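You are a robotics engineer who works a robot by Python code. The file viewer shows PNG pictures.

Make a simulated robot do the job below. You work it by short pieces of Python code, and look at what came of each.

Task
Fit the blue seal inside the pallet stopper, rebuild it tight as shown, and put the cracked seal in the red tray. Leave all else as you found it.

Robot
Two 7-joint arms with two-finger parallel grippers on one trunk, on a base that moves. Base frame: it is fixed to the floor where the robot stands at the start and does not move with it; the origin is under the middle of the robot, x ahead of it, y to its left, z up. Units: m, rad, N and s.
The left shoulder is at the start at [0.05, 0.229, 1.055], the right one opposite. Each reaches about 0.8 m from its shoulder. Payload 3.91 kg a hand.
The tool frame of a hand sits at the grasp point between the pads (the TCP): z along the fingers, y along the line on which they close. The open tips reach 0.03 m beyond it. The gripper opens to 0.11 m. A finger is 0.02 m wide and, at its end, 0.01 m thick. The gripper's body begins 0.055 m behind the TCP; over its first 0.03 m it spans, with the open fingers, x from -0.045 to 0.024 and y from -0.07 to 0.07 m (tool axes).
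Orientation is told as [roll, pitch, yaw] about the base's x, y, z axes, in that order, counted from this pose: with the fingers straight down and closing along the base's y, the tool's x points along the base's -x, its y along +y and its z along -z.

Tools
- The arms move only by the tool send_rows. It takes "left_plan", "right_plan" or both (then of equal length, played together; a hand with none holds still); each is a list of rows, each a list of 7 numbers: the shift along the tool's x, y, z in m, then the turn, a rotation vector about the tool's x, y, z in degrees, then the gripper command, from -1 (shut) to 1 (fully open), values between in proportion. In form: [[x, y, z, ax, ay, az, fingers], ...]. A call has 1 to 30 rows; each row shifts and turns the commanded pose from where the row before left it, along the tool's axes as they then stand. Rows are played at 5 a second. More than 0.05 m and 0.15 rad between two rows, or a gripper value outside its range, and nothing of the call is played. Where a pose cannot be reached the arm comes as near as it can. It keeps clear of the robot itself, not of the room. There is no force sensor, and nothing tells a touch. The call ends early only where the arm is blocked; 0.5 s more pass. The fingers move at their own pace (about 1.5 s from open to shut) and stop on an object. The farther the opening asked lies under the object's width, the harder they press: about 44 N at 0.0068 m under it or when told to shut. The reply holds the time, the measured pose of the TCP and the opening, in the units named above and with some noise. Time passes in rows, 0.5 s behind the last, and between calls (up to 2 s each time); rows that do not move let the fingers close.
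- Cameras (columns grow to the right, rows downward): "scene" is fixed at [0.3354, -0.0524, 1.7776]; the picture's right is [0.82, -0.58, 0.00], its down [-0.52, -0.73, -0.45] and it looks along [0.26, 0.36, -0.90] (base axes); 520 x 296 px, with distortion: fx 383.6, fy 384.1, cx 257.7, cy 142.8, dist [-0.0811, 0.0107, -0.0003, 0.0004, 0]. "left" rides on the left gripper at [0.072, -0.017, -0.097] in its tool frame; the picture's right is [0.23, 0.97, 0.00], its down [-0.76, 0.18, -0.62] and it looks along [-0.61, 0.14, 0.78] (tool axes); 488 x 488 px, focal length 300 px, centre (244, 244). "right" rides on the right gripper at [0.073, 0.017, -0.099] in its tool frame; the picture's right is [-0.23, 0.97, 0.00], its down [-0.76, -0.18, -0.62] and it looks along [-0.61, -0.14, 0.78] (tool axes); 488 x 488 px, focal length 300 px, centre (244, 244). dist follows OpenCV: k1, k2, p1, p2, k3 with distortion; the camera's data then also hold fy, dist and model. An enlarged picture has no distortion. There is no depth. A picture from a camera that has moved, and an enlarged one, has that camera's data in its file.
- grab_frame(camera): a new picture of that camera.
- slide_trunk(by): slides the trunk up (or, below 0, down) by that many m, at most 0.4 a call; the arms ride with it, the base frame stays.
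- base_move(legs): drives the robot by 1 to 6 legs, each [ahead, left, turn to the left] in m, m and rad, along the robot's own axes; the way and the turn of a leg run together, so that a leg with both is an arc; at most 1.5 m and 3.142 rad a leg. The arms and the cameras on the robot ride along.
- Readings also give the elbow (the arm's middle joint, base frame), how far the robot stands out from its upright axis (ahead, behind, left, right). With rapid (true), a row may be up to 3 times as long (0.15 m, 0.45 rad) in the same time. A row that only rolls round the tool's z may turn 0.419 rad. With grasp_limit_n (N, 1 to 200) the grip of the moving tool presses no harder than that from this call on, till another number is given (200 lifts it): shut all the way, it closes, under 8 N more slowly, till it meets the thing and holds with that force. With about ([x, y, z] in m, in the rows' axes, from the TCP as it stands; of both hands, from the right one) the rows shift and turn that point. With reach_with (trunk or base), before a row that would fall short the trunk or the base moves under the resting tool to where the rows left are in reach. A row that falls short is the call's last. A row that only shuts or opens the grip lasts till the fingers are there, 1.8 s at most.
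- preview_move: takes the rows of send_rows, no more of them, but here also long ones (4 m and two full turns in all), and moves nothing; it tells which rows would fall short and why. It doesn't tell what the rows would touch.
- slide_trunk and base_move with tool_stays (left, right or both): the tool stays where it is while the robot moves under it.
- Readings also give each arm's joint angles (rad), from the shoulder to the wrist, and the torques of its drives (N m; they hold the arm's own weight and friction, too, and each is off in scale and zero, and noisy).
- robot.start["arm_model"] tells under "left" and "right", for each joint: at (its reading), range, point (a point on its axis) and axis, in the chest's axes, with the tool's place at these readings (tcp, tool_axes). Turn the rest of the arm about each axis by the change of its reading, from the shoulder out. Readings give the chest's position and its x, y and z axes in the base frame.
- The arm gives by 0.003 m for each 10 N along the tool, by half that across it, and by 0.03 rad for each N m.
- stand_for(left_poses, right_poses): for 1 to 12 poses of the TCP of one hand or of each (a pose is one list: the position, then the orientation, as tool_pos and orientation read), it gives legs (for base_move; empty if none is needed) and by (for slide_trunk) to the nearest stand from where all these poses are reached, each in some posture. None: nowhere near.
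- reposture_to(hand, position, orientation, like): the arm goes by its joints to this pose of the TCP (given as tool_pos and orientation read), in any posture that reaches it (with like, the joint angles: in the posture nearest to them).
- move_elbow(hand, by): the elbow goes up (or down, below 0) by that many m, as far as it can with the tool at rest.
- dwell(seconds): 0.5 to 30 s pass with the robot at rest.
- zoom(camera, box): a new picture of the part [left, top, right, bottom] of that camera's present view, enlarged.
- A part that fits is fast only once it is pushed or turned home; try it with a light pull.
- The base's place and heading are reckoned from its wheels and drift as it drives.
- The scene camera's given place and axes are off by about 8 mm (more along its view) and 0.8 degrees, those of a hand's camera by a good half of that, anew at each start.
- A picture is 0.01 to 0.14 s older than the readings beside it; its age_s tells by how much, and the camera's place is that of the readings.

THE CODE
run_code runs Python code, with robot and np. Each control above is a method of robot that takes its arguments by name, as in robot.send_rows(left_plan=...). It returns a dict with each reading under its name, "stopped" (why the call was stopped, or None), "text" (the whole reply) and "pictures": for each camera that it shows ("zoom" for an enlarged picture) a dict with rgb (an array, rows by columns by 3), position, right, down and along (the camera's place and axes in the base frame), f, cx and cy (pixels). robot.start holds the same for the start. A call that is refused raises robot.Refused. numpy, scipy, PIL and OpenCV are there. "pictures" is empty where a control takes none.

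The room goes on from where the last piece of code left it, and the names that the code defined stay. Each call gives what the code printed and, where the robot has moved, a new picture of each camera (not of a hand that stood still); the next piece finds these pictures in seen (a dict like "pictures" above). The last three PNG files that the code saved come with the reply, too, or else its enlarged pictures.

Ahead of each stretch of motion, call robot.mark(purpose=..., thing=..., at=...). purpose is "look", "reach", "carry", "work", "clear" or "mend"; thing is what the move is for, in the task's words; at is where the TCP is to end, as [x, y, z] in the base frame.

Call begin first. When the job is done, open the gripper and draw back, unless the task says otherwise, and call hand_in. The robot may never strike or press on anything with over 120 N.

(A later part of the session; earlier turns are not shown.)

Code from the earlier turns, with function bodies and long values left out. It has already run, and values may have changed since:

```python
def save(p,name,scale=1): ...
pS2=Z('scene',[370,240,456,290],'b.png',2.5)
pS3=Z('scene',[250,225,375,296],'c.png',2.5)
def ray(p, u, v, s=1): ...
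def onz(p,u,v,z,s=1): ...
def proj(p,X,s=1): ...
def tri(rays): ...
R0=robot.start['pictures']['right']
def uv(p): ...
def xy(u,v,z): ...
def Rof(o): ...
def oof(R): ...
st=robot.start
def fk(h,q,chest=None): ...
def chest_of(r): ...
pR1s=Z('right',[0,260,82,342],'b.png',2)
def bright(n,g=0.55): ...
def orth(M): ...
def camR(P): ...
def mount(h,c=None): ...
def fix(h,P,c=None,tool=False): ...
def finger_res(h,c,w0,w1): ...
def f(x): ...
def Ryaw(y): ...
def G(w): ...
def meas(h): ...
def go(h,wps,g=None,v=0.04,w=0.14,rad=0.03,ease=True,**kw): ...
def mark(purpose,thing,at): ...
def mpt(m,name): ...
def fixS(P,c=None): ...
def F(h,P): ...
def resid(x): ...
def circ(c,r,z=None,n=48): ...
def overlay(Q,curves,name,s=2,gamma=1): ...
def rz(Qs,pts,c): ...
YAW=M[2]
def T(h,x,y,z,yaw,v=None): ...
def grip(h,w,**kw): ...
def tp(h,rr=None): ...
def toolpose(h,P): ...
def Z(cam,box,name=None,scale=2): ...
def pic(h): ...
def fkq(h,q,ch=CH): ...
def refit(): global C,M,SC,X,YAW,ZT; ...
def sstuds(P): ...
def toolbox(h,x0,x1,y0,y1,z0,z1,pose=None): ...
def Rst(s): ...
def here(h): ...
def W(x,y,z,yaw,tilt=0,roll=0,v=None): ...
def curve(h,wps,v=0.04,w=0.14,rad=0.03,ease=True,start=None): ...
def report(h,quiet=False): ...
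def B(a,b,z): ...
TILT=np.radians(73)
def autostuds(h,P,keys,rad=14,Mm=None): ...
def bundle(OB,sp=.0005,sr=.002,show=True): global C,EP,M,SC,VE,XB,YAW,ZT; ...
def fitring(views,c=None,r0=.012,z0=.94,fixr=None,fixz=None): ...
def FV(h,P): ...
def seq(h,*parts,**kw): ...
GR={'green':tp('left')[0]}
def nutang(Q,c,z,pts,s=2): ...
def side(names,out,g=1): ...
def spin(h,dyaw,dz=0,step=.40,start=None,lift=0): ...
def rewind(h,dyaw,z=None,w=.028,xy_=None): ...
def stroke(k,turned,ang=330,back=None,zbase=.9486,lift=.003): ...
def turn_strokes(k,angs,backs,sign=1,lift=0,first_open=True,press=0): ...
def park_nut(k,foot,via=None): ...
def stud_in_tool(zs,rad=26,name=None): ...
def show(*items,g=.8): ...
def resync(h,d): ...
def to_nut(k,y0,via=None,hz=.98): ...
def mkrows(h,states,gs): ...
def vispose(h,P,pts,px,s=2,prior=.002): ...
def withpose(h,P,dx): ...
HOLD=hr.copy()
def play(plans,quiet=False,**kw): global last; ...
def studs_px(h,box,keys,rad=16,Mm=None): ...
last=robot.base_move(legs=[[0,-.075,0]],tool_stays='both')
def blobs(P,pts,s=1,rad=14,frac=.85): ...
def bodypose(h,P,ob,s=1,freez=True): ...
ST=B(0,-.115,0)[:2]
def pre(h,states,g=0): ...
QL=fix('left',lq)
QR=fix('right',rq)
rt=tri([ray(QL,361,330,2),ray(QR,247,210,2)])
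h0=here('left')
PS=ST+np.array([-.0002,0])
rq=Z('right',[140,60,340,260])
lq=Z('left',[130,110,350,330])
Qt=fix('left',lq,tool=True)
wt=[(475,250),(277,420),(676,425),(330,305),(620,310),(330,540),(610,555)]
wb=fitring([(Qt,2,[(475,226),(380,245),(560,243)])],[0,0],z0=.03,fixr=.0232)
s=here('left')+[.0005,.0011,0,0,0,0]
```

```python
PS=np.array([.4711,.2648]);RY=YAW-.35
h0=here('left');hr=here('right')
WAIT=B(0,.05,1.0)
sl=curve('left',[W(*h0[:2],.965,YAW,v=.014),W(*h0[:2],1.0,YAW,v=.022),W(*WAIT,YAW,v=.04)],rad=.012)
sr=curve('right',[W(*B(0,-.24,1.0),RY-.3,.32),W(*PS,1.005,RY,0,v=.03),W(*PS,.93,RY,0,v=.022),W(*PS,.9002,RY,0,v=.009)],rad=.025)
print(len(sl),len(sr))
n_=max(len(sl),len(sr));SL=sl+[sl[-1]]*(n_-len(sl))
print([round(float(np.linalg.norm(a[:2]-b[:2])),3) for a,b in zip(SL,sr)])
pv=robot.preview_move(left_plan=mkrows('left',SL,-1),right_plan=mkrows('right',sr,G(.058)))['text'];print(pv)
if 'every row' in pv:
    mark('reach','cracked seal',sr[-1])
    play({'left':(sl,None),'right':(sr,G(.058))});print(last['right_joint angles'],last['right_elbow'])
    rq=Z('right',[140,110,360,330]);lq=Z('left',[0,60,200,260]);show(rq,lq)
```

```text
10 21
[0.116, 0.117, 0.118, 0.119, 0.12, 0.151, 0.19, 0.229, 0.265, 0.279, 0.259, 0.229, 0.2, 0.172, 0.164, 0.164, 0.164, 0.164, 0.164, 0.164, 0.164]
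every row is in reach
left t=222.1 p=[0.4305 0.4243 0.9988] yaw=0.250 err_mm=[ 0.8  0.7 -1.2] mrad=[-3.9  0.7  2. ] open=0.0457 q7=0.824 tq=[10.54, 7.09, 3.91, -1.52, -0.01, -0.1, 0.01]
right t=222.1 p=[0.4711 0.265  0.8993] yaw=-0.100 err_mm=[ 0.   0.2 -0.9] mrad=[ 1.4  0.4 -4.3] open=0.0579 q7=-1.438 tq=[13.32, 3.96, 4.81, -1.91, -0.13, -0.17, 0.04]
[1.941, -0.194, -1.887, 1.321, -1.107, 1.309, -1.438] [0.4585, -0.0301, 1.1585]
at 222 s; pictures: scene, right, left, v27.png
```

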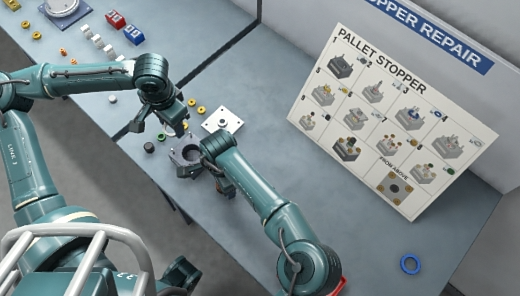

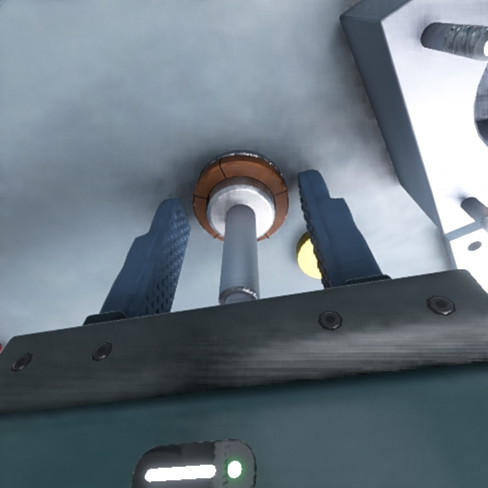

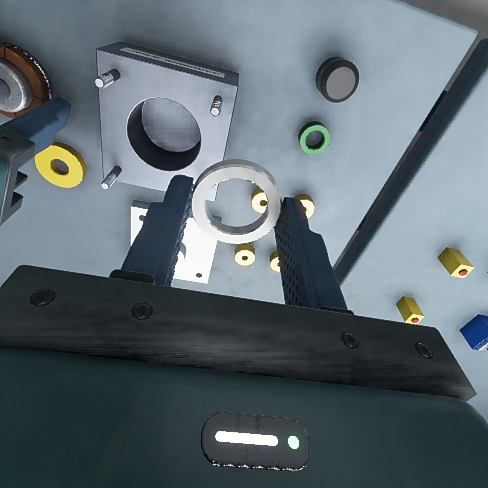

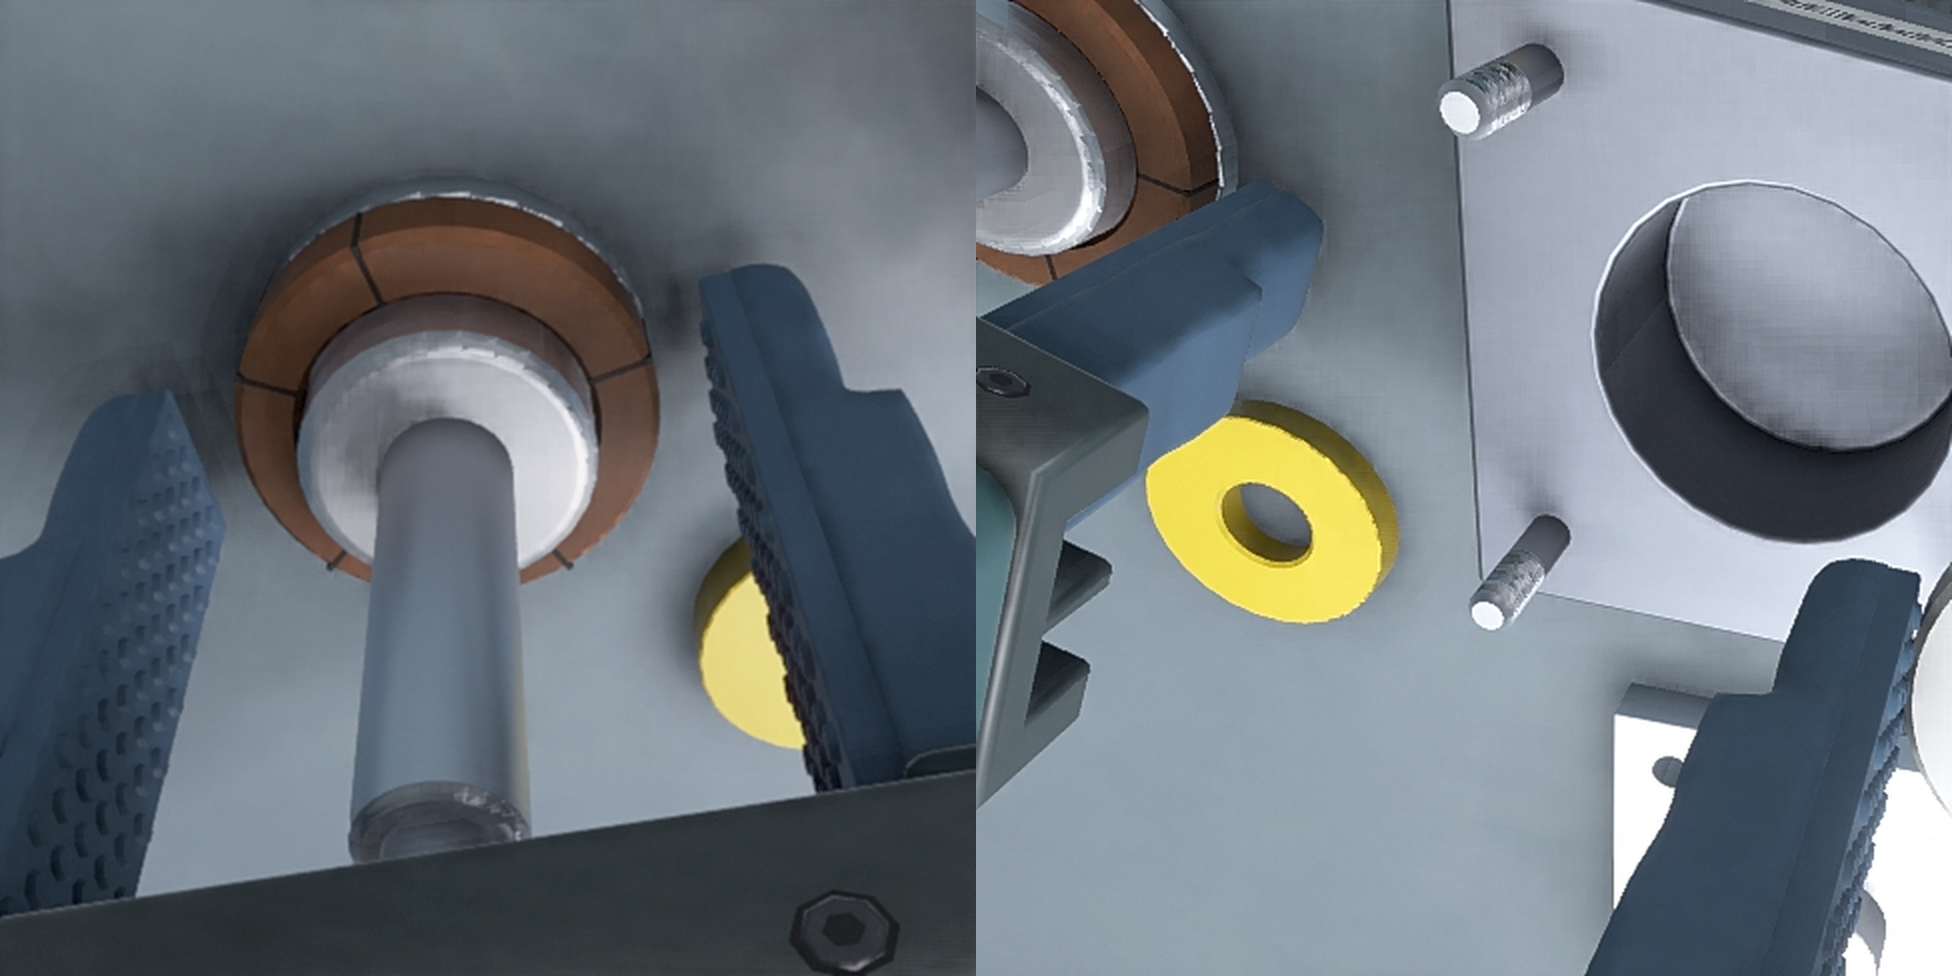

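```python
Qt=fix('right',rq,tool=True)
bt=[(440,226),(238,400),(659,395),(300,270),(600,277),(290,540),(610,535)]
print('brown top outer',fitring([(Qt,2,bt)],None,z0=.024,fixr=.0232),fitring([(Qt,2,bt)],[0,0],z0=.024,r0=.023))
print('brown bot',fitring([(Qt,2,[(440,197),(360,213),(540,217)])],[0,0],z0=.032,fixr=.0232))
print('flange bot',fitring([(Qt,2,[(440,177),(370,189),(530,191)])],[0,0],z0=.038,fixr=.0235))
print('hub',fitring([(Qt,2,[(445,331),(298,455),(599,455),(340,365),(560,372),(340,550),(560,545)])],None,z0=.016,fixr=.0155),fitring([(Qt,2,[(445,331),(298,455),(599,455),(340,365),(560,372),(340,550),(560,545)])],[0,0],z0=.016))
print('rod shoulder',fitring([(Qt,2,[(440,781),(349,840),(529,835),(380,797),(500,795)])],None,z0=-.035,fixr=.0068))
# left camera, in world
QL=fix('left',lq);print('piston from left',fitring([(QL,2,[(213,190),(200,110),(150,30)])],PS,z0=.874,fixr=.0232))
p,R=tp('right');print(proj(QL,[p+R@[.0096,.029,.03],p+R@[.0096,.039,.027]],2))
```

```text
brown top outer (array([0.0008, 0.0004]), 0.0232, np.float64(0.024), array([-0.1, -0.6, -0.3,  0.4,  0.3,  0.3,  0.1])) (array([0, 0]), np.float64(0.0235), np.float64(0.0255), array([-0.1, -0.8, -0.1,  0.2,  0.4,  0.2,  0.2]))
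brown bot (array([0, 0]), 0.0232, np.float64(0.0333), array([-0.,  0.,  0.]))
flange bot (array([0, 0]), 0.0235, np.float64(0.0383), array([-0.1, -0. ,  0.1]))
hub (array([0.0019, 0.0008]), 0.0155, np.float64(0.0147), array([-0.1, -0.2, -0. ,  0.2,  0.1,  0.1, -0. ])) (array([0, 0]), np.float64(0.0159), np.float64(0.0179), array([-0.1, -0.5,  0.2, -0. ,  0.3, -0. ,  0.2]))
rod shoulder (array([-0.0005,  0.0001]), 0.0068, np.float64(-0.0331), array([-0. ,  0.1, -0.1, -0.1,  0.1]))
piston from left (array([0.4711, 0.2648]), 0.0232, np.float64(0.8705), array([-0.3,  0.1,  0.1]))
[[273.4651 177.6119]
 [334.549  223.1265]]
at 222 s; pictures: none, as the robot has not moved
```

```python
mark('work','cracked seal',here('right')+[0,0,.012,0,0,0])
grip('right',0);GR['brown']=here('right')[:3];rb=Z('right',[140,110,360,330])
go('right',[here('right')+[0,0,.008,0,0,0]],v=.003)
show(Z('right',[140,110,360,330]),Z('left',[0,20,140,160]))
```

```text
right t=223.2 p=[0.4714 0.2651 0.9   ] yaw=-0.100 err_mm=[ 0.3  0.3 -0.2] mrad=[ 1.8 -1.5 -4.3] open=0.0459 q7=-1.438 tq=[13.1, 4.57, 4.8, -1.71, -0.12, -0.12, 0.0]
right t=224.3 p=[0.4714 0.2648 0.9079] yaw=-0.100 err_mm=[ 0.3  0.  -0.3] mrad=[ 1.6 -0.5 -3.7] open=0.0459 q7=-1.442 tq=[13.27, 5.21, 4.89, -1.91, -0.05, -0.08, -0.03]
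at 224 s; pictures: scene, right, v28.png
```

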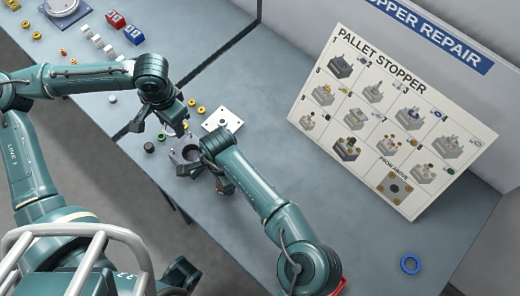

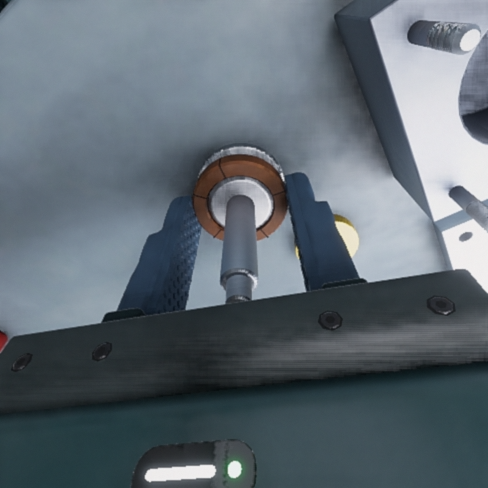

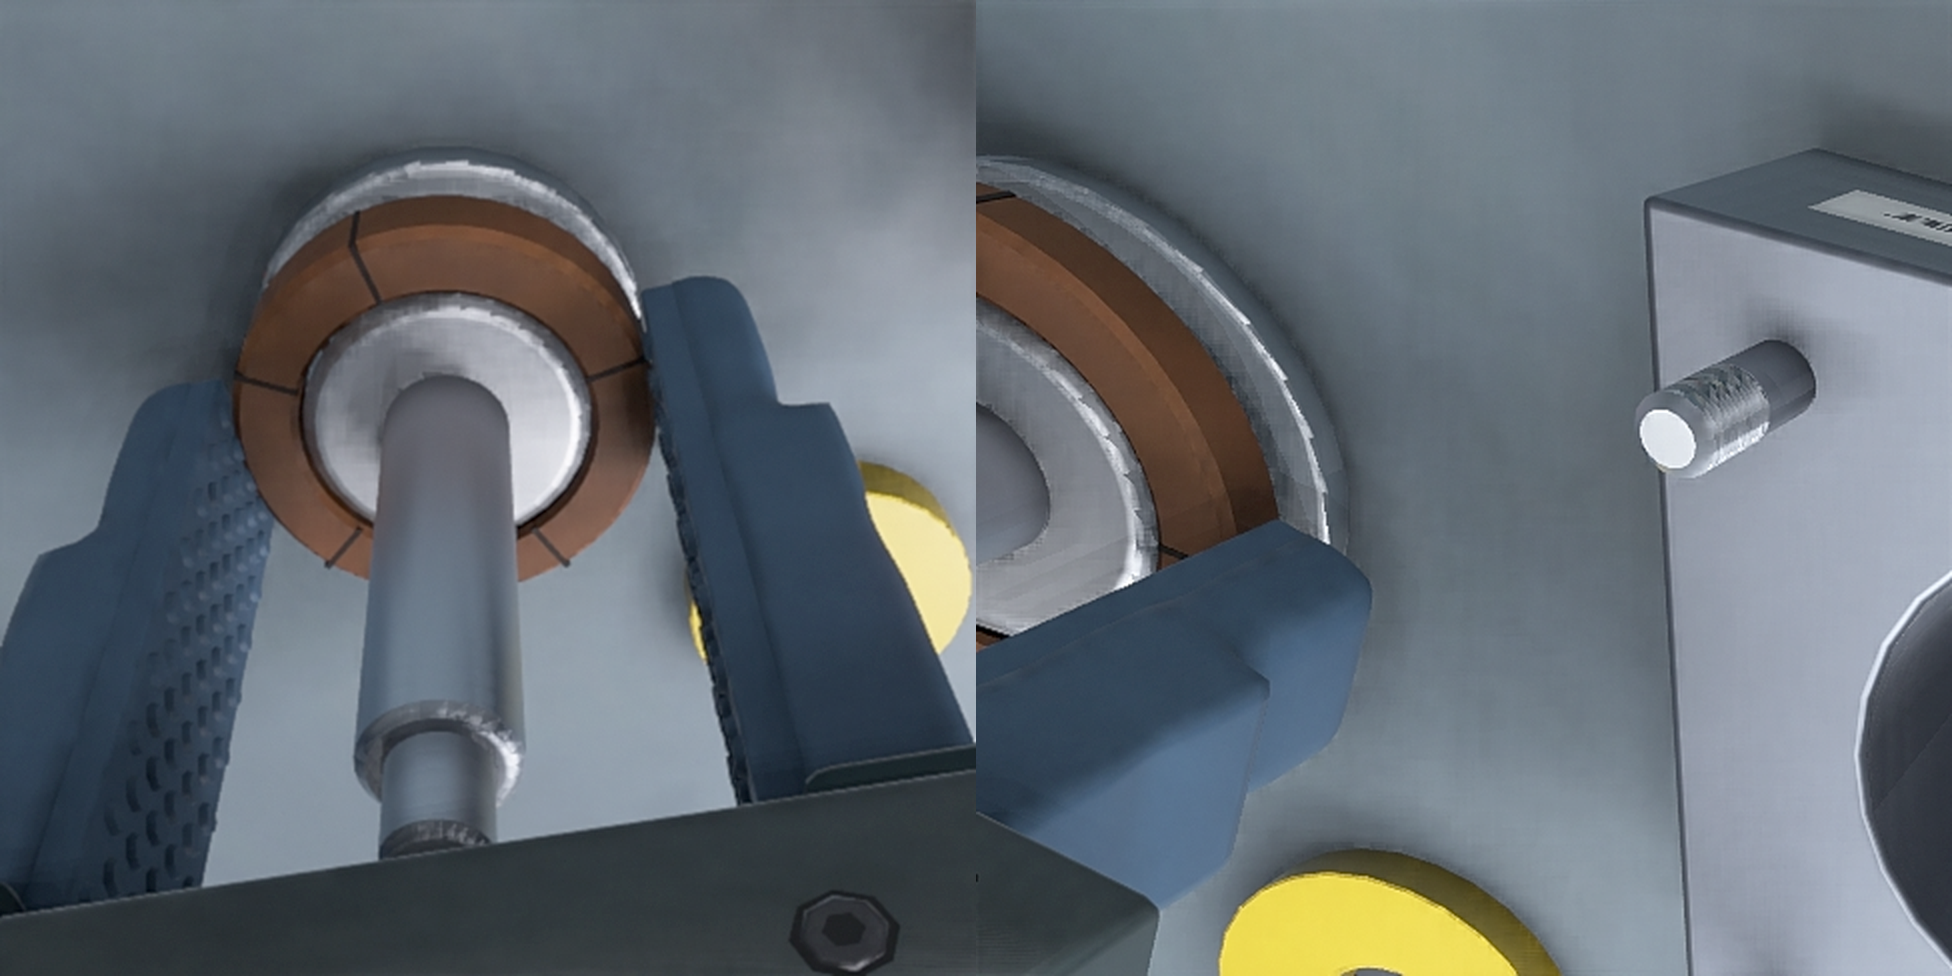

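```python
R0=dict(R0);R0['tp']=fkq('right',st['right_joint angles'],(np.array([.001,.0027,1.055]),np.eye(3)))
Q0=fix('right',R0);Qs=fixS(pS3)
cs=[tri([ray(Q0,*a,2),ray(Qs,*b,2.5)]) for a,b in[((561,513),(555,187)),((499,380),(285,505)),((399,566),(990,575))]]
for c in cs: print(c)
TR=(cs[1][0]+cs[2][0])/2;print('tray centre',TR)
Qb=fixS(pS2);Qr=fix('right',pR1s)
bs=fitring([(Qb,2.5,[(470,330),(590,202),(749,365),(630,491),(700,255),(520,445)]),(Qr,2,[(45,462),(160,391),(424,560),(310,620),(300,425),(150,580)])],None,r0=.023,z0=.869);print(bs)
print(fitring([(Qb,2.5,[(470,330),(590,202),(749,365),(630,491),(700,255),(520,445)])],None,r0=.023,fixz=.869))
```

```text
(array([0.5367, 0.0354, 0.8947]), [0.000885173333280602, 0.0008851733332806604])
(array([0.4481, 0.0158, 0.8689]), [0.0023383822817580444, 0.0023383822817581654])
(array([ 0.5638, -0.0845,  0.8902]), [0.0006913196114991583, 0.0006913196114991252])
tray centre [ 0.5059 -0.0344  0.8796]
(array([ 0.7169, -0.1449]), np.float64(0.0233), np.float64(0.8708), array([-0.4, -0.2, -0.2, -0.1, -0.1,  0.5, -0.4,  0. ,  0.2,  0.1,  0.1,  0.4]))
(array([ 0.7175, -0.1452]), np.float64(0.0233), 0.869, array([-0.4,  0.1, -0.1, -0.2,  0.1,  0.4]))
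at 224 s; pictures: none, as the robot has not moved
```

```python
TR=np.array([.504,-.035]);BS=np.array([.7172,-.145]);hr=here('right')
s=curve('right',[W(*hr[:2],.925,RY,v=.007),W(*hr[:2],1.003,RY,v=.02),W(*TR,.975,RY,v=.045),W(*TR,.912,RY,v=.025),W(*TR,.8987,RY,v=.006)],rad=.015)
pv=pre('right',s,-1);print(len(s),pv,pre('right',[W(*TR,.97,RY)[0],W(*BS,.96,RY)[0],W(*BS,.892,RY)[0]]))
if 'every row' in pv:
    mark('carry','cracked seal',s[-1])
    play({'right':(s,None)})
    rq=Z('right',[80,50,400,370]);show(rq,Z('scene',[170,130,270,215]))
```

```text
18 every row is in reach every row is in reach
right t=228.4 p=[ 0.5046 -0.0351  0.8979] yaw=-0.100 err_mm=[ 0.6 -0.1 -0.8] mrad=[ 2.   0.1 -3.7] open=0.0459 q7=-1.597 tq=[10.85, -1.74, 4.86, -0.57, -0.15, -0.17, 0.07]
at 228 s; pictures: scene, right
```

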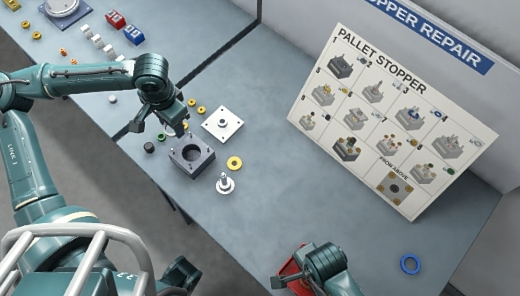

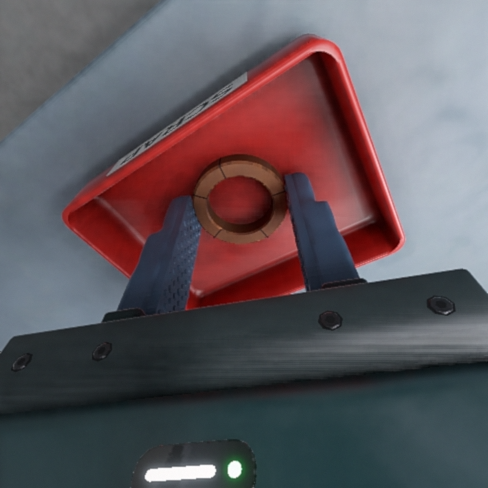

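```python
hr=here('right')
mark('clear','cracked seal',hr+[0,0,.04,0,0,0]);grip('right',.058,quiet=True)
rq0=Z('right',[140,110,360,330])
mark('reach','blue seal',[*BS,.8948])
go('right',[W(*TR,.955,RY,v=.022),W(*BS,.945,RY,v=.045),W(*BS,.8948,RY,v=.014)],g=G(.060),rad=.02)
rq=Z('right',[140,110,360,330]);show(rq0,rq)
```

```text
right t=231.6 p=[ 0.7174 -0.1449  0.8937] yaw=-0.100 err_mm=[ 0.2  0.1 -1.1] mrad=[ 0.8  2.2 -2.4] open=0.0596 q7=-2.395 tq=[15.33, -1.96, 5.01, -0.72, -0.16, -0.17, 0.08]
at 232 s; pictures: scene, right, v30.png
```

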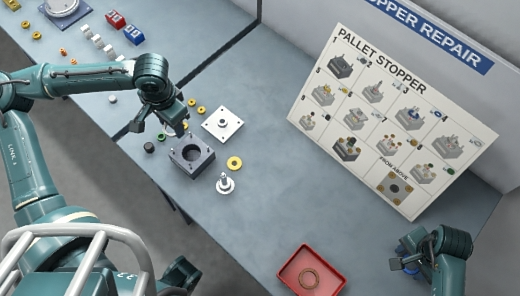

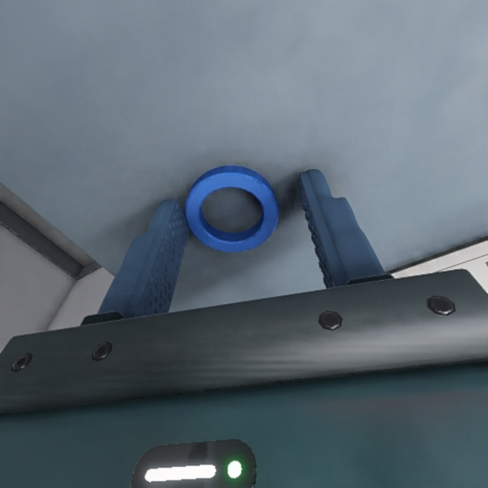

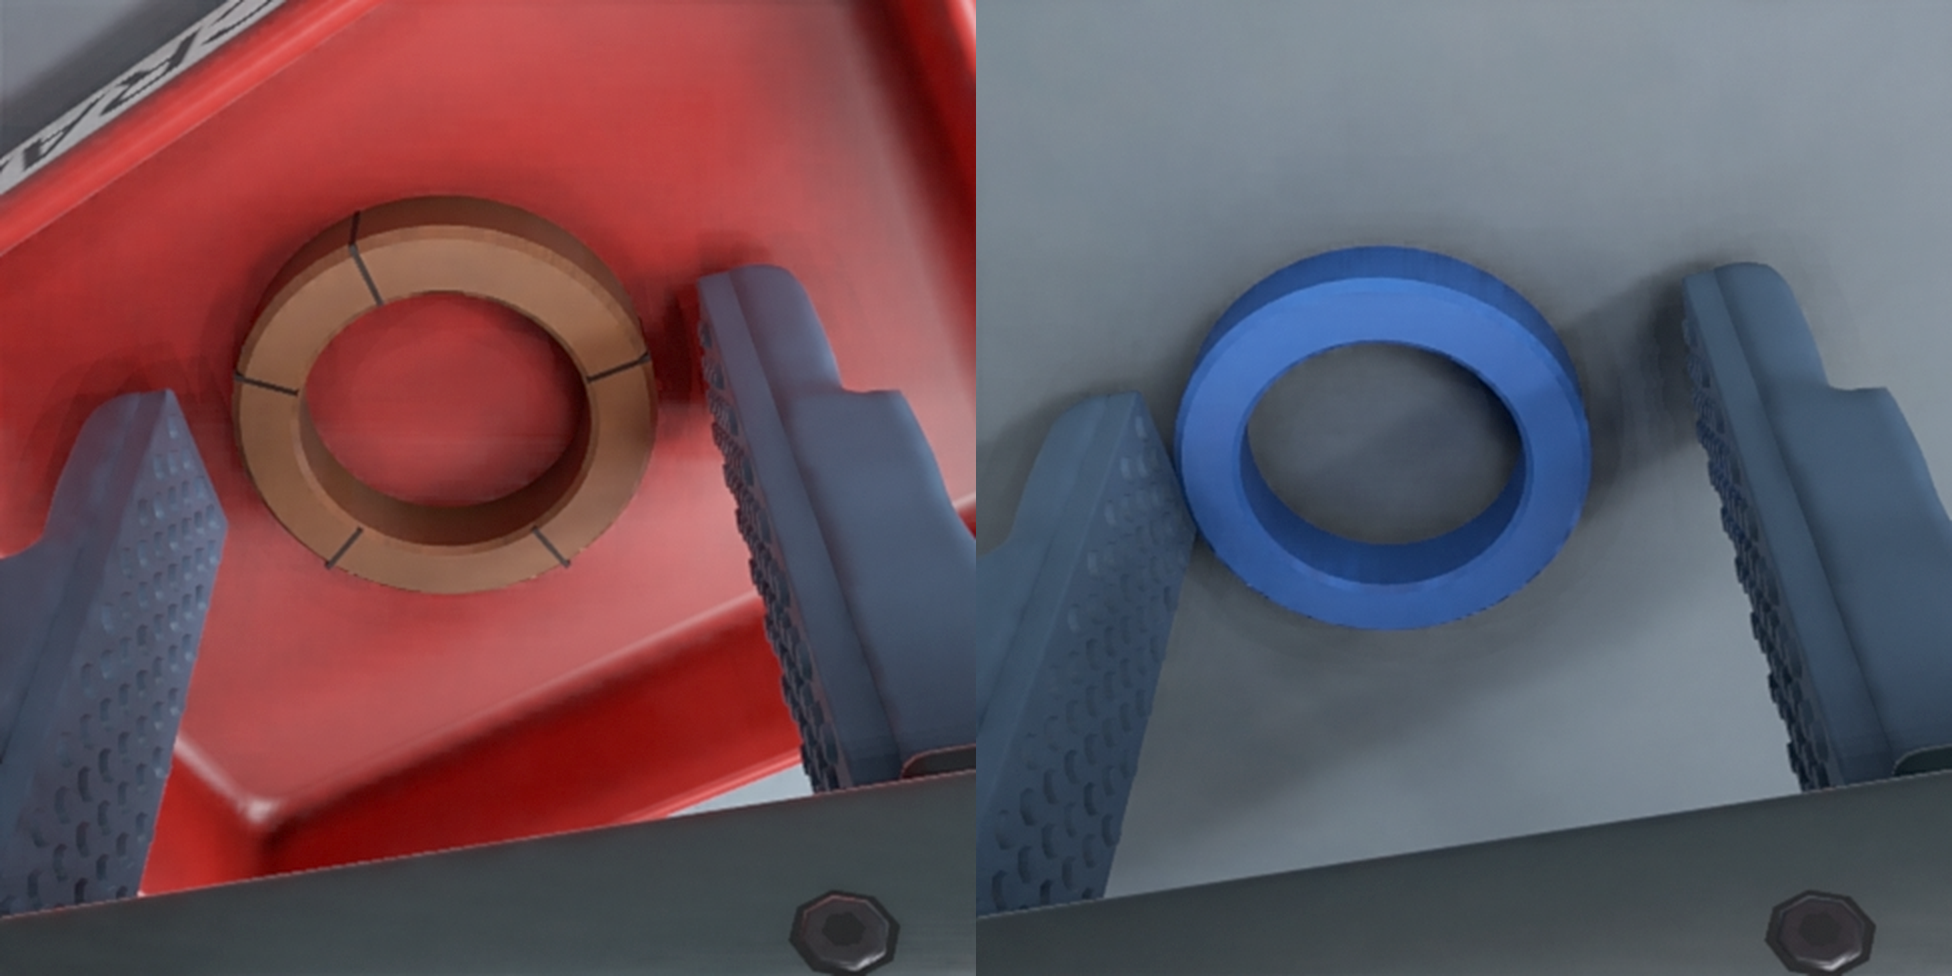

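```python
Qt=fix('right',rq,tool=True);Q0=fix('right',rq0,tool=True)
pb_=[(405,277),(199,450),(614,452),(260,325),(555,328),(270,590),(560,580),(410,629)]
pr_=[(440,226),(234,400),(657,398),(300,268),(600,277),(290,541),(605,540),(445,594)]
a=fitring([(Qt,2,pb_)],None,fixz=.0252,r0=.023);b=fitring([(Q0,2,pr_)],None,fixz=.0255,r0=.023);print(a,b,fitring([(Qt,2,pb_)],None,fixr=b[1],z0=.025))
d=Rst(here('right'))@np.r_[a[0],0];print(d)
s=here('right');s[:2]+=d[:2]
mark('reach','blue seal',s)
seq('right',([s,s],G(.054)),([s],-1))
rg=Z('right',[140,110,360,330]);show(rb,rg)
```

```text
(array([-0.0041, -0.0054]), np.float64(0.0234), 0.0252, array([-0. , -0.3, -0.3, -0.1,  0.3,  0.5,  0.2, -0.4])) (array([0.0001, 0.    ]), np.float64(0.0235), 0.0255, array([-0.2, -0.4, -0.4,  0.3,  0.3,  0.4,  0.3, -0.3])) (array([-0.0046, -0.0056]), np.float64(0.0235), np.float64(0.0259), array([-0. , -0.3, -0.3, -0.1,  0.3,  0.5,  0.2, -0.4]))
[ 0.0035 -0.0058  0.    ]
right t=233.1 p=[ 0.7209 -0.1511  0.8941] yaw=-0.100 err_mm=[ 0.1 -0.3 -0.7] mrad=[ 3.9 -1.  -1.2] open=0.0451 q7=-2.417 tq=[14.93, -2.69, 5.25, -0.95, -0.12, -0.14, 0.03]
at 233 s; pictures: scene, right, v31.png
```

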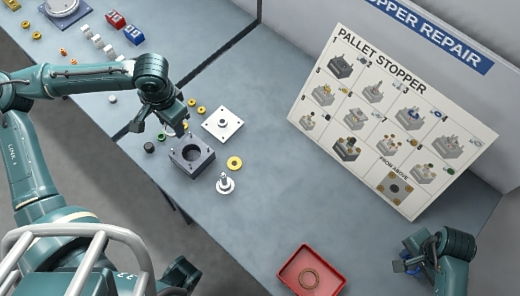

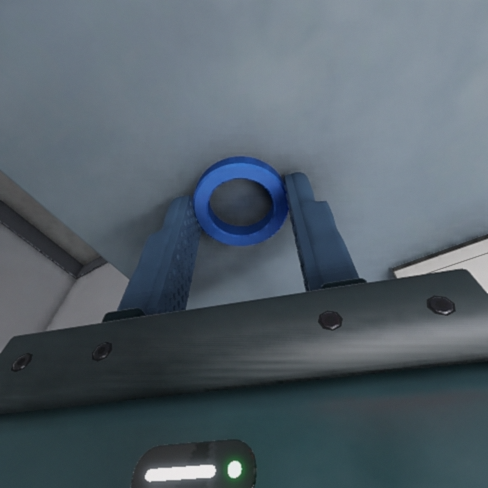

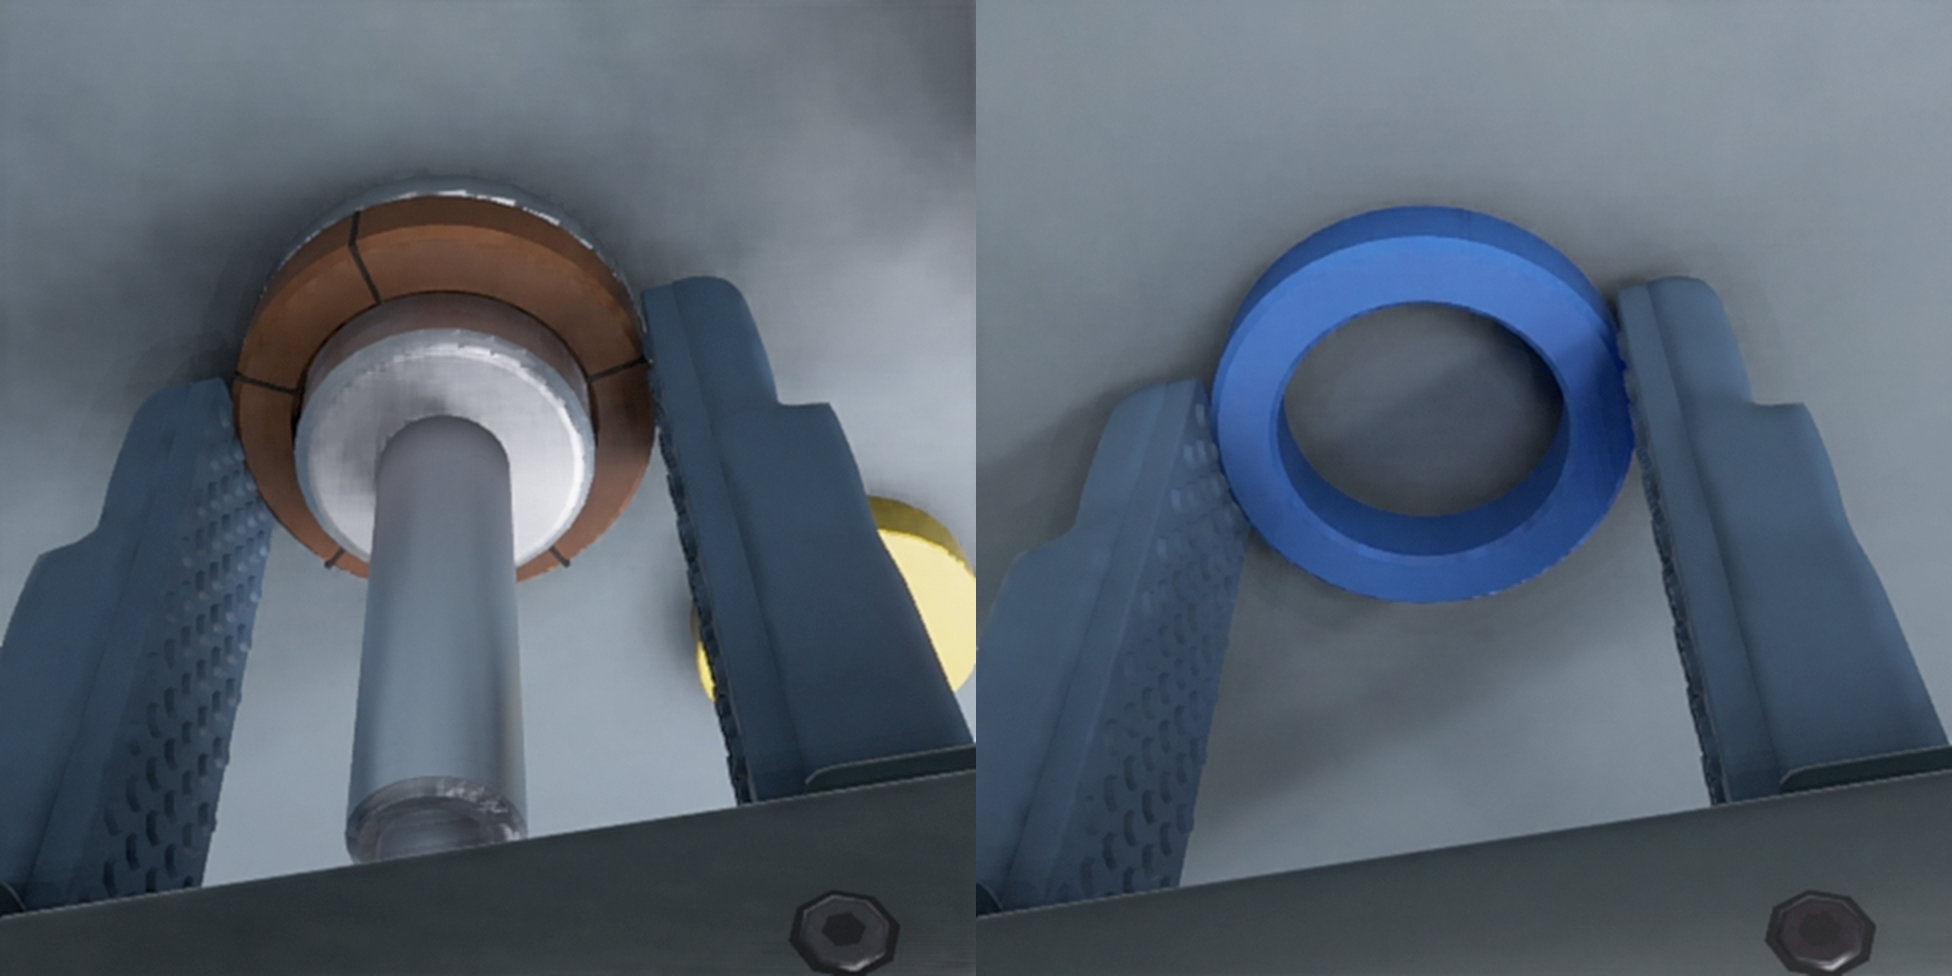

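```python
hr=here('right');tg=PS+np.array([-.0005,0])
s=curve('right',[W(*hr[:2],.95,RY,v=.018),W(*(tg*.85+hr[:2]*.15),1.005,RY,v=.048),W(*tg,1.003,RY,v=.035),W(*tg,.975,RY,v=.018),W(*tg,.921,RY,v=.014)],rad=.015)
pv=pre('right',s,-1);print(len(s),pv)
if 'every row' in pv:
    mark('carry','blue seal',[*tg,.90])
    play({'right':(s,None)})
    rq=Z('right',[150,110,330,290]);lq=Z('left',[0,20,140,160]);show(rq,lq)
```

```text
20 every row is in reach
right t=237.5 p=[0.4702 0.2647 0.9201] yaw=-0.100 err_mm=[-0.4 -0.1 -0.9] mrad=[ 2.6  0.4 -0.1] open=0.0451 q7=-1.447 tq=[13.23, 4.66, 4.82, -1.79, -0.13, -0.2, 0.04]
at 238 s; pictures: scene, right, v32.png
```

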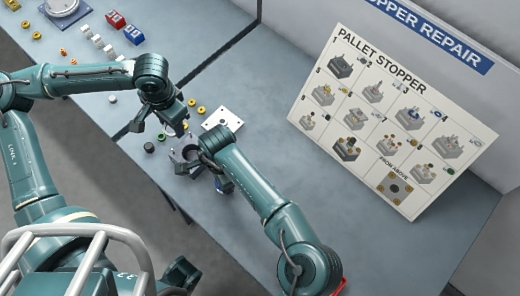

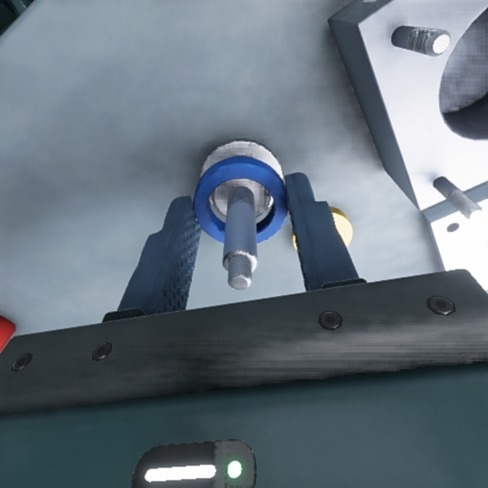

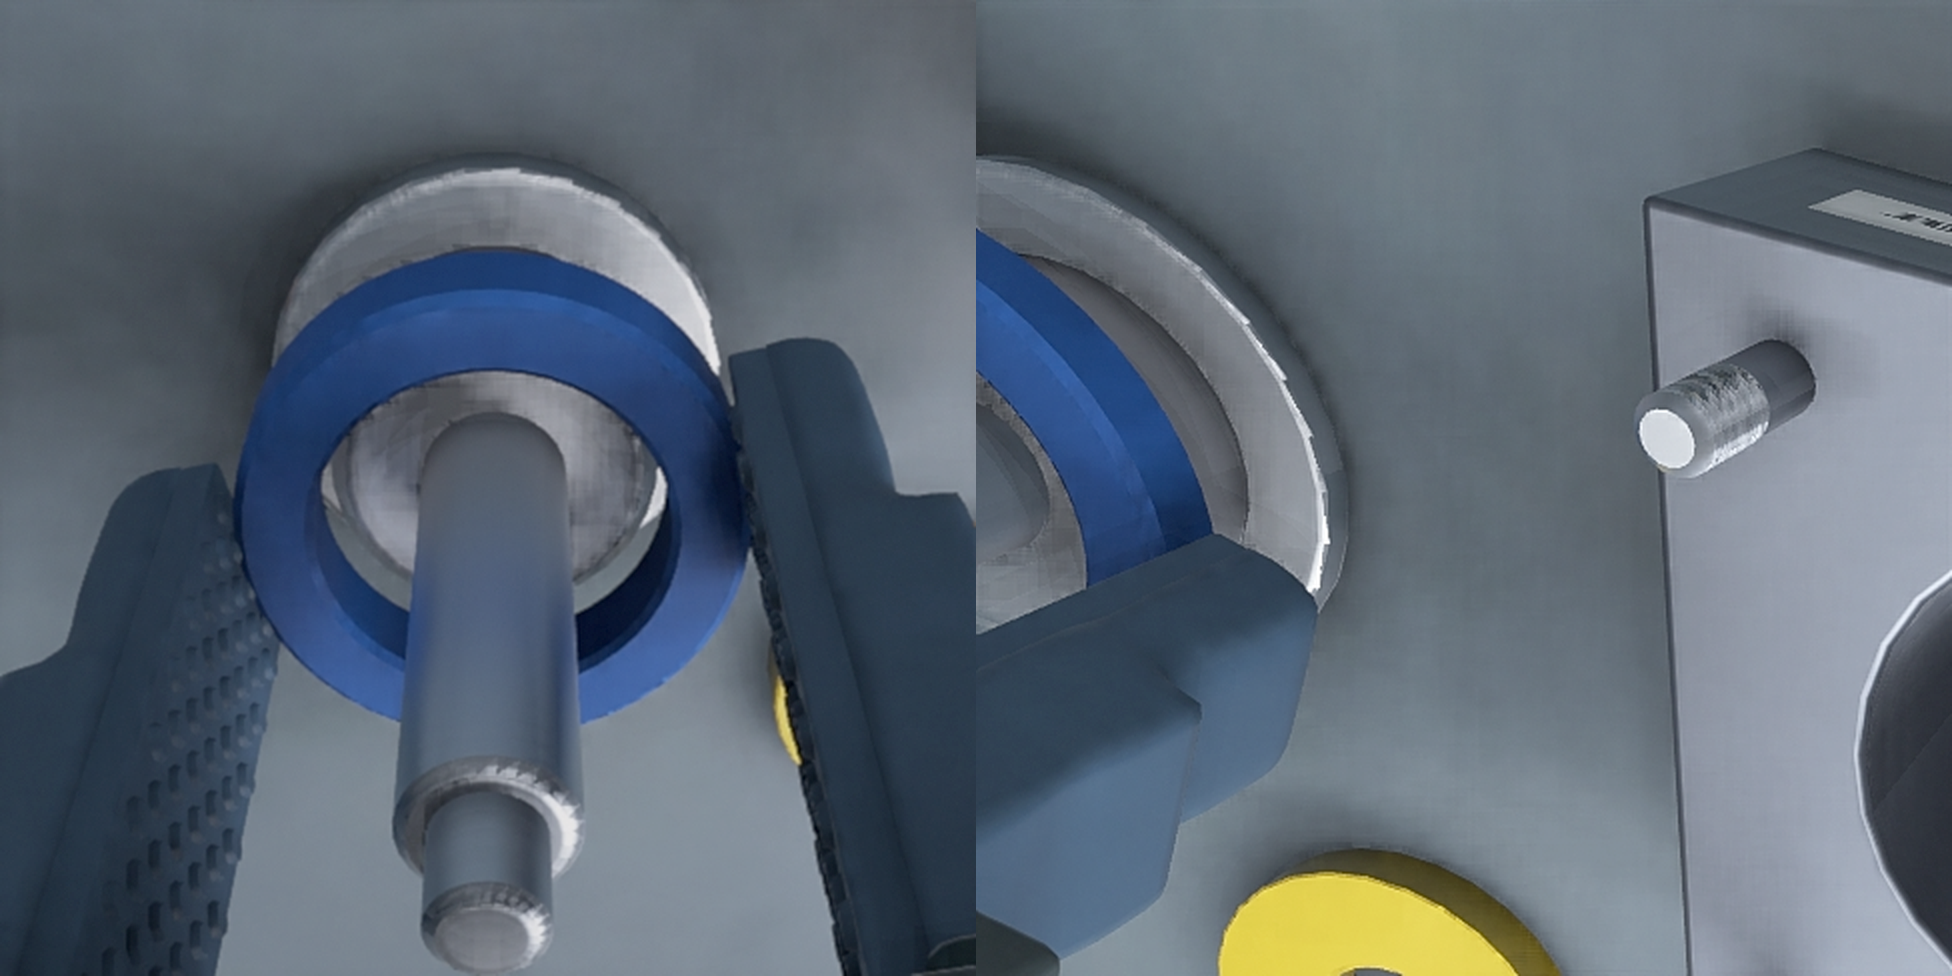

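```python
Qt=fix('right',rq,tool=True);zt_=.9205
bl=[(490,288),(240,505),(748,500),(320,342),(670,345),(300,665),(690,660)]
print('blue',fitring([(Qt,2,bl)],None,fixz=.0248,r0=.023),fitring([(Qt,2,bl)],None,fixr=.0235,z0=.025))
print('rod top',tri([ray(Qt,486,938,2),(np.zeros(3),np.array([0,0,1.]))]),onz(Qt,486,938,zt_-.9462,2))
print('flange',fitring([(Qt,2,[(495,153),(380,183),(610,185),(285,325),(712,335)])],None,fixr=.0235,fixz=zt_-.862))
print('rod foot',fitring([(Qt,2,[(492,412),(440,433),(545,433),(421,475),(565,475)])],None,fixr=.0068,fixz=zt_-.8832))
Qb=fix('right',rb,tool=True)
print('ref brown',fitring([(Qb,2,[(440,224),(233,400),(655,395),(298,268),(598,275),(288,538),(606,535)])],None,fixz=.0255,r0=.023),'ref foot',fitring([(Qb,2,[(445,416),(400,437),(492,437),(379,470),(510,470)])],None,fixr=.0068,fixz=.9002-.8832))
```

```text
blue (array([-0.0006,  0.0001]), np.float64(0.0231), 0.0248, array([ 0. , -0.6, -0.4,  0.2,  0.3,  0.4,  0.1])) (array([-0.0017, -0.0002]), 0.0235, np.float64(0.0267), array([ 0. , -0.6, -0.4,  0.2,  0.3,  0.4,  0.1]))
rod top (array([-0.    ,  0.0001, -0.0256]), [0.00011825220148169479, 0.00011825220148169365]) [ 0.      0.0002 -0.0257]
flange (array([-0.0018, -0.0001]), 0.0235, 0.0585, array([ 0.2,  0.2, -0.1, -0.7, -0.5]))
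rod foot (array([-0.0017, -0.0003]), 0.0068, 0.0373, array([ 0. , -0. , -0. ,  0.1,  0.1]))
ref brown (array([ 0.0003, -0.0001]), np.float64(0.0235), 0.0255, array([-0.1, -0.4, -0.4,  0.3,  0.4,  0.2,  0.1])) ref foot (array([-0.0003, -0.0001]), 0.0068, 0.017, array([ 0.3, -0.3, -0.1,  0.1,  0. ]))
at 238 s; pictures: none, as the robot has not moved
```

```python
hr=here('right')
mark('work','blue seal',[*hr[:2],.899])
go('right',[W(hr[0]+.0003,hr[1],.912,RY,v=.003),W(hr[0]+.0003,hr[1],.8988,RY,v=.004)],rad=0)
rq=Z('right',[140,110,360,330]);lq=Z('left',[0,20,140,160]);show(rq,lq)
```

```text
right t=239.3 p=[0.4715 0.2642 0.8996] yaw=-0.100 err_mm=[ 0.6 -0.6  0.8] mrad=[ 3.6 -0.3 -2.6] open=0.0451 q7=-1.436 tq=[11.04, 3.88, 3.79, -1.44, -0.13, -0.26, -0.06]
at 239 s; pictures: scene, right, v33.png
```

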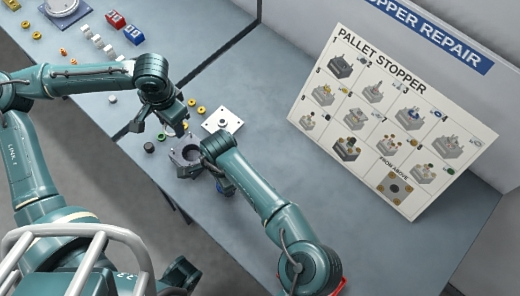

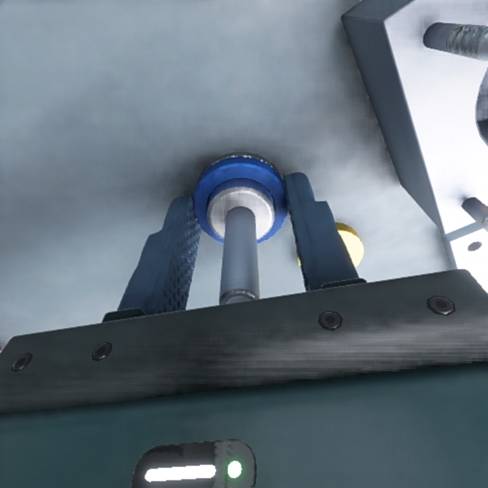

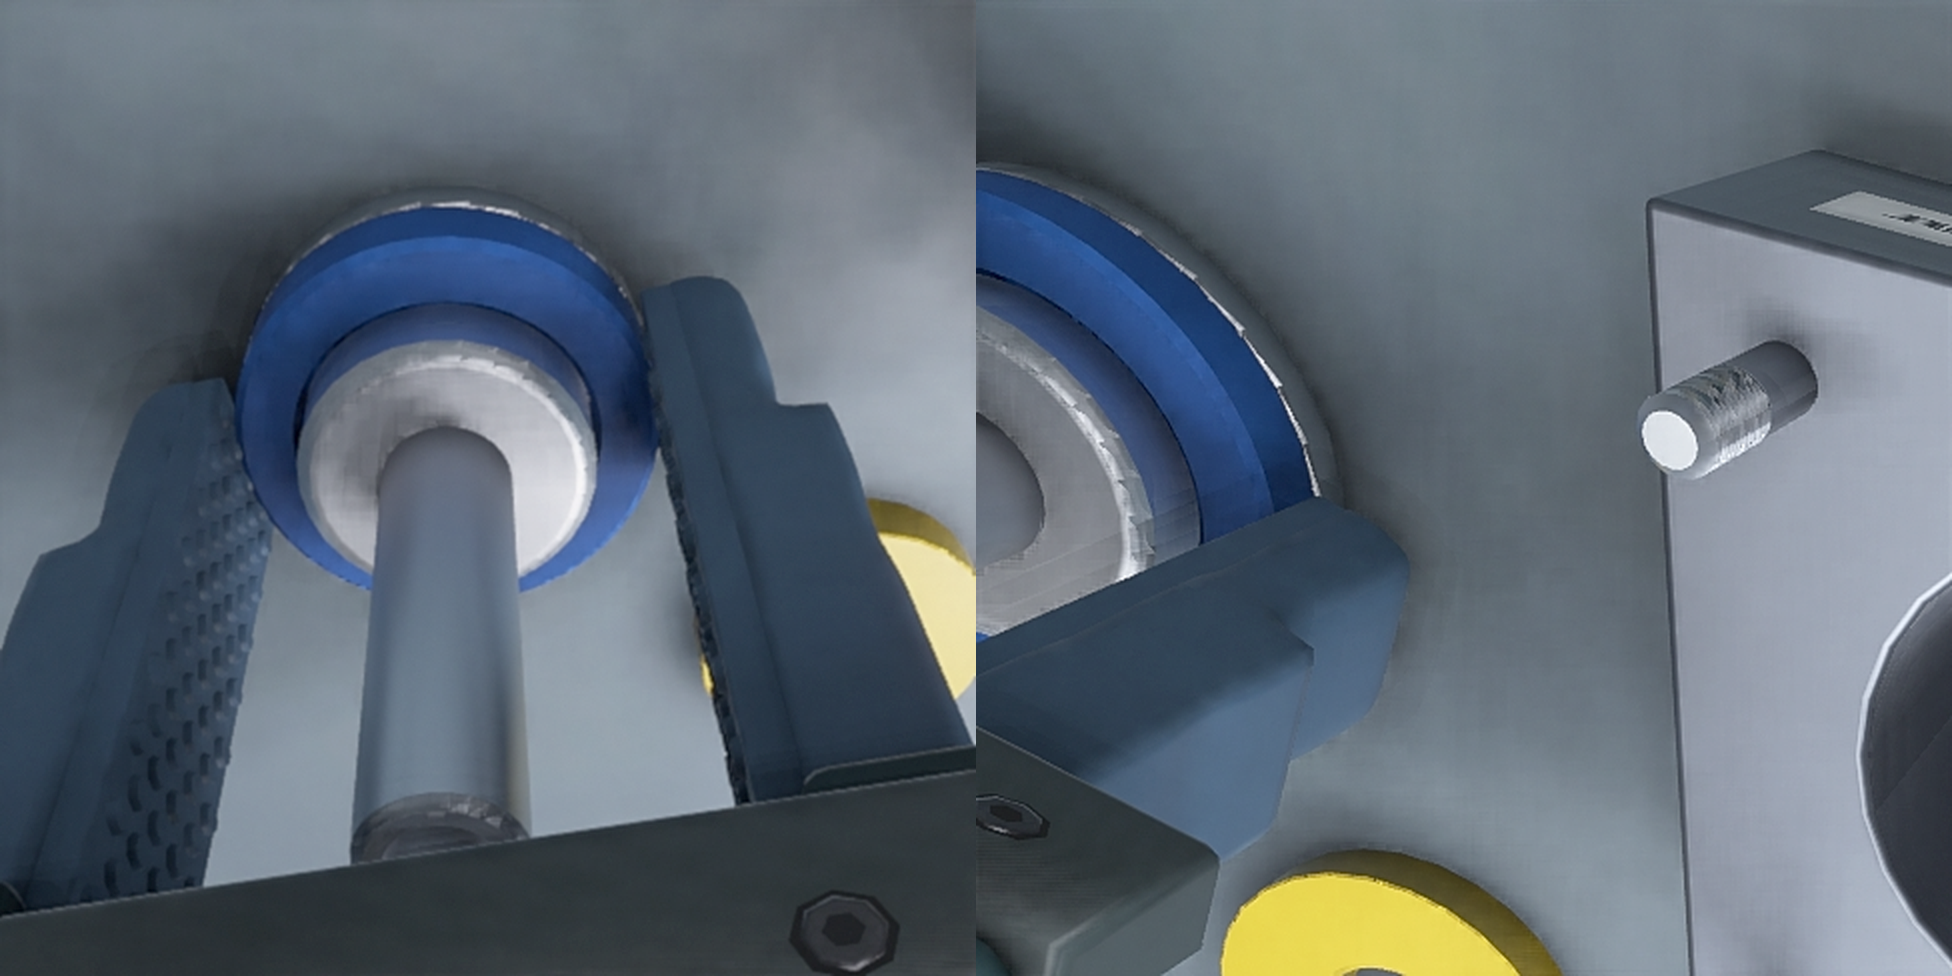

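```python
hr=here('right');h0=here('left');PS=PS+np.array([.0006,-.0007])
mark('clear','blue seal',hr+[0,0,.1,0,0,0]);grip('right',.058,quiet=True)
READY=W(*B(0,-.232,.93),HOLD[3],TILT)
sr=curve('right',[W(*hr[:2],.93,RY,v=.016),W(*hr[:2],1.003,RY,v=.028),W(*B(0,-.245,1.0),RY-.35,.35,v=.04),READY],rad=.02)
tg=PS+np.array([0,-.0005])
sl=[h0]*6+curve('left',[W(*tg,1.002,YAW,v=.035),W(*tg,.975,YAW,v=.02),W(*tg,.9185,YAW,v=.014)],rad=.012)
n_=max(len(sl),len(sr));SL=sl+[sl[-1]]*(n_-len(sl));SR=sr+[sr[-1]]*(n_-len(sr))
print(len(sl),len(sr),[round(float(np.linalg.norm(a[:2]-b[:2])),3) for a,b in zip(SL,SR)])
gr=[G(.058)]*7+[G(.105)]*(n_-7)
pv=robot.preview_move(left_plan=mkrows('left',SL,-1),right_plan=mkrows('right',SR,gr))['text'];print(pv)
```

```text
17 18 [0.164, 0.164, 0.164, 0.164, 0.175, 0.212, 0.231, 0.229, 0.203, 0.17, 0.135, 0.124, 0.123, 0.121, 0.12, 0.119, 0.117, 0.117]
every row is in reach
at 240 s; pictures: scene, right
```

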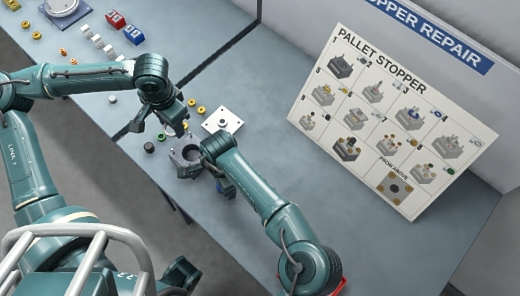

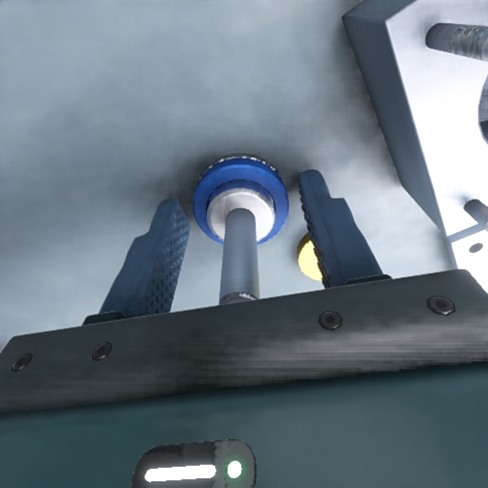

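```python
sl=[h0]*3+sl
mark('carry','white ring',sl[-1])
play({'left':(sl,None),'right':(sr,gr[:len(sr)])})
rq=Z('right',[140,60,340,260]);lq=Z('left',[130,110,350,330]);show(rq,lq)
```

```text
left t=244.4 p=[0.4712 0.2641 0.918 ] yaw=0.250 err_mm=[-0.5  0.5 -0.5] mrad=[-1.5  0.8  1.1] open=0.0457 q7=1.23 tq=[12.75, 1.92, 3.32, -1.37, -0.12, 0.07, 0.0]
right t=244.4 p=[0.4985 0.1506 0.9279] yaw=-1.319 err_mm=[-1.1  0.2 -2.1] mrad=[-0.1 -2.2  0.1] open=0.1052 q7=-1.222 tq=[12.81, -0.32, 6.09, 0.8, 0.18, -0.35, 0.03]
at 244 s; pictures: scene, right, left, v34.png
```

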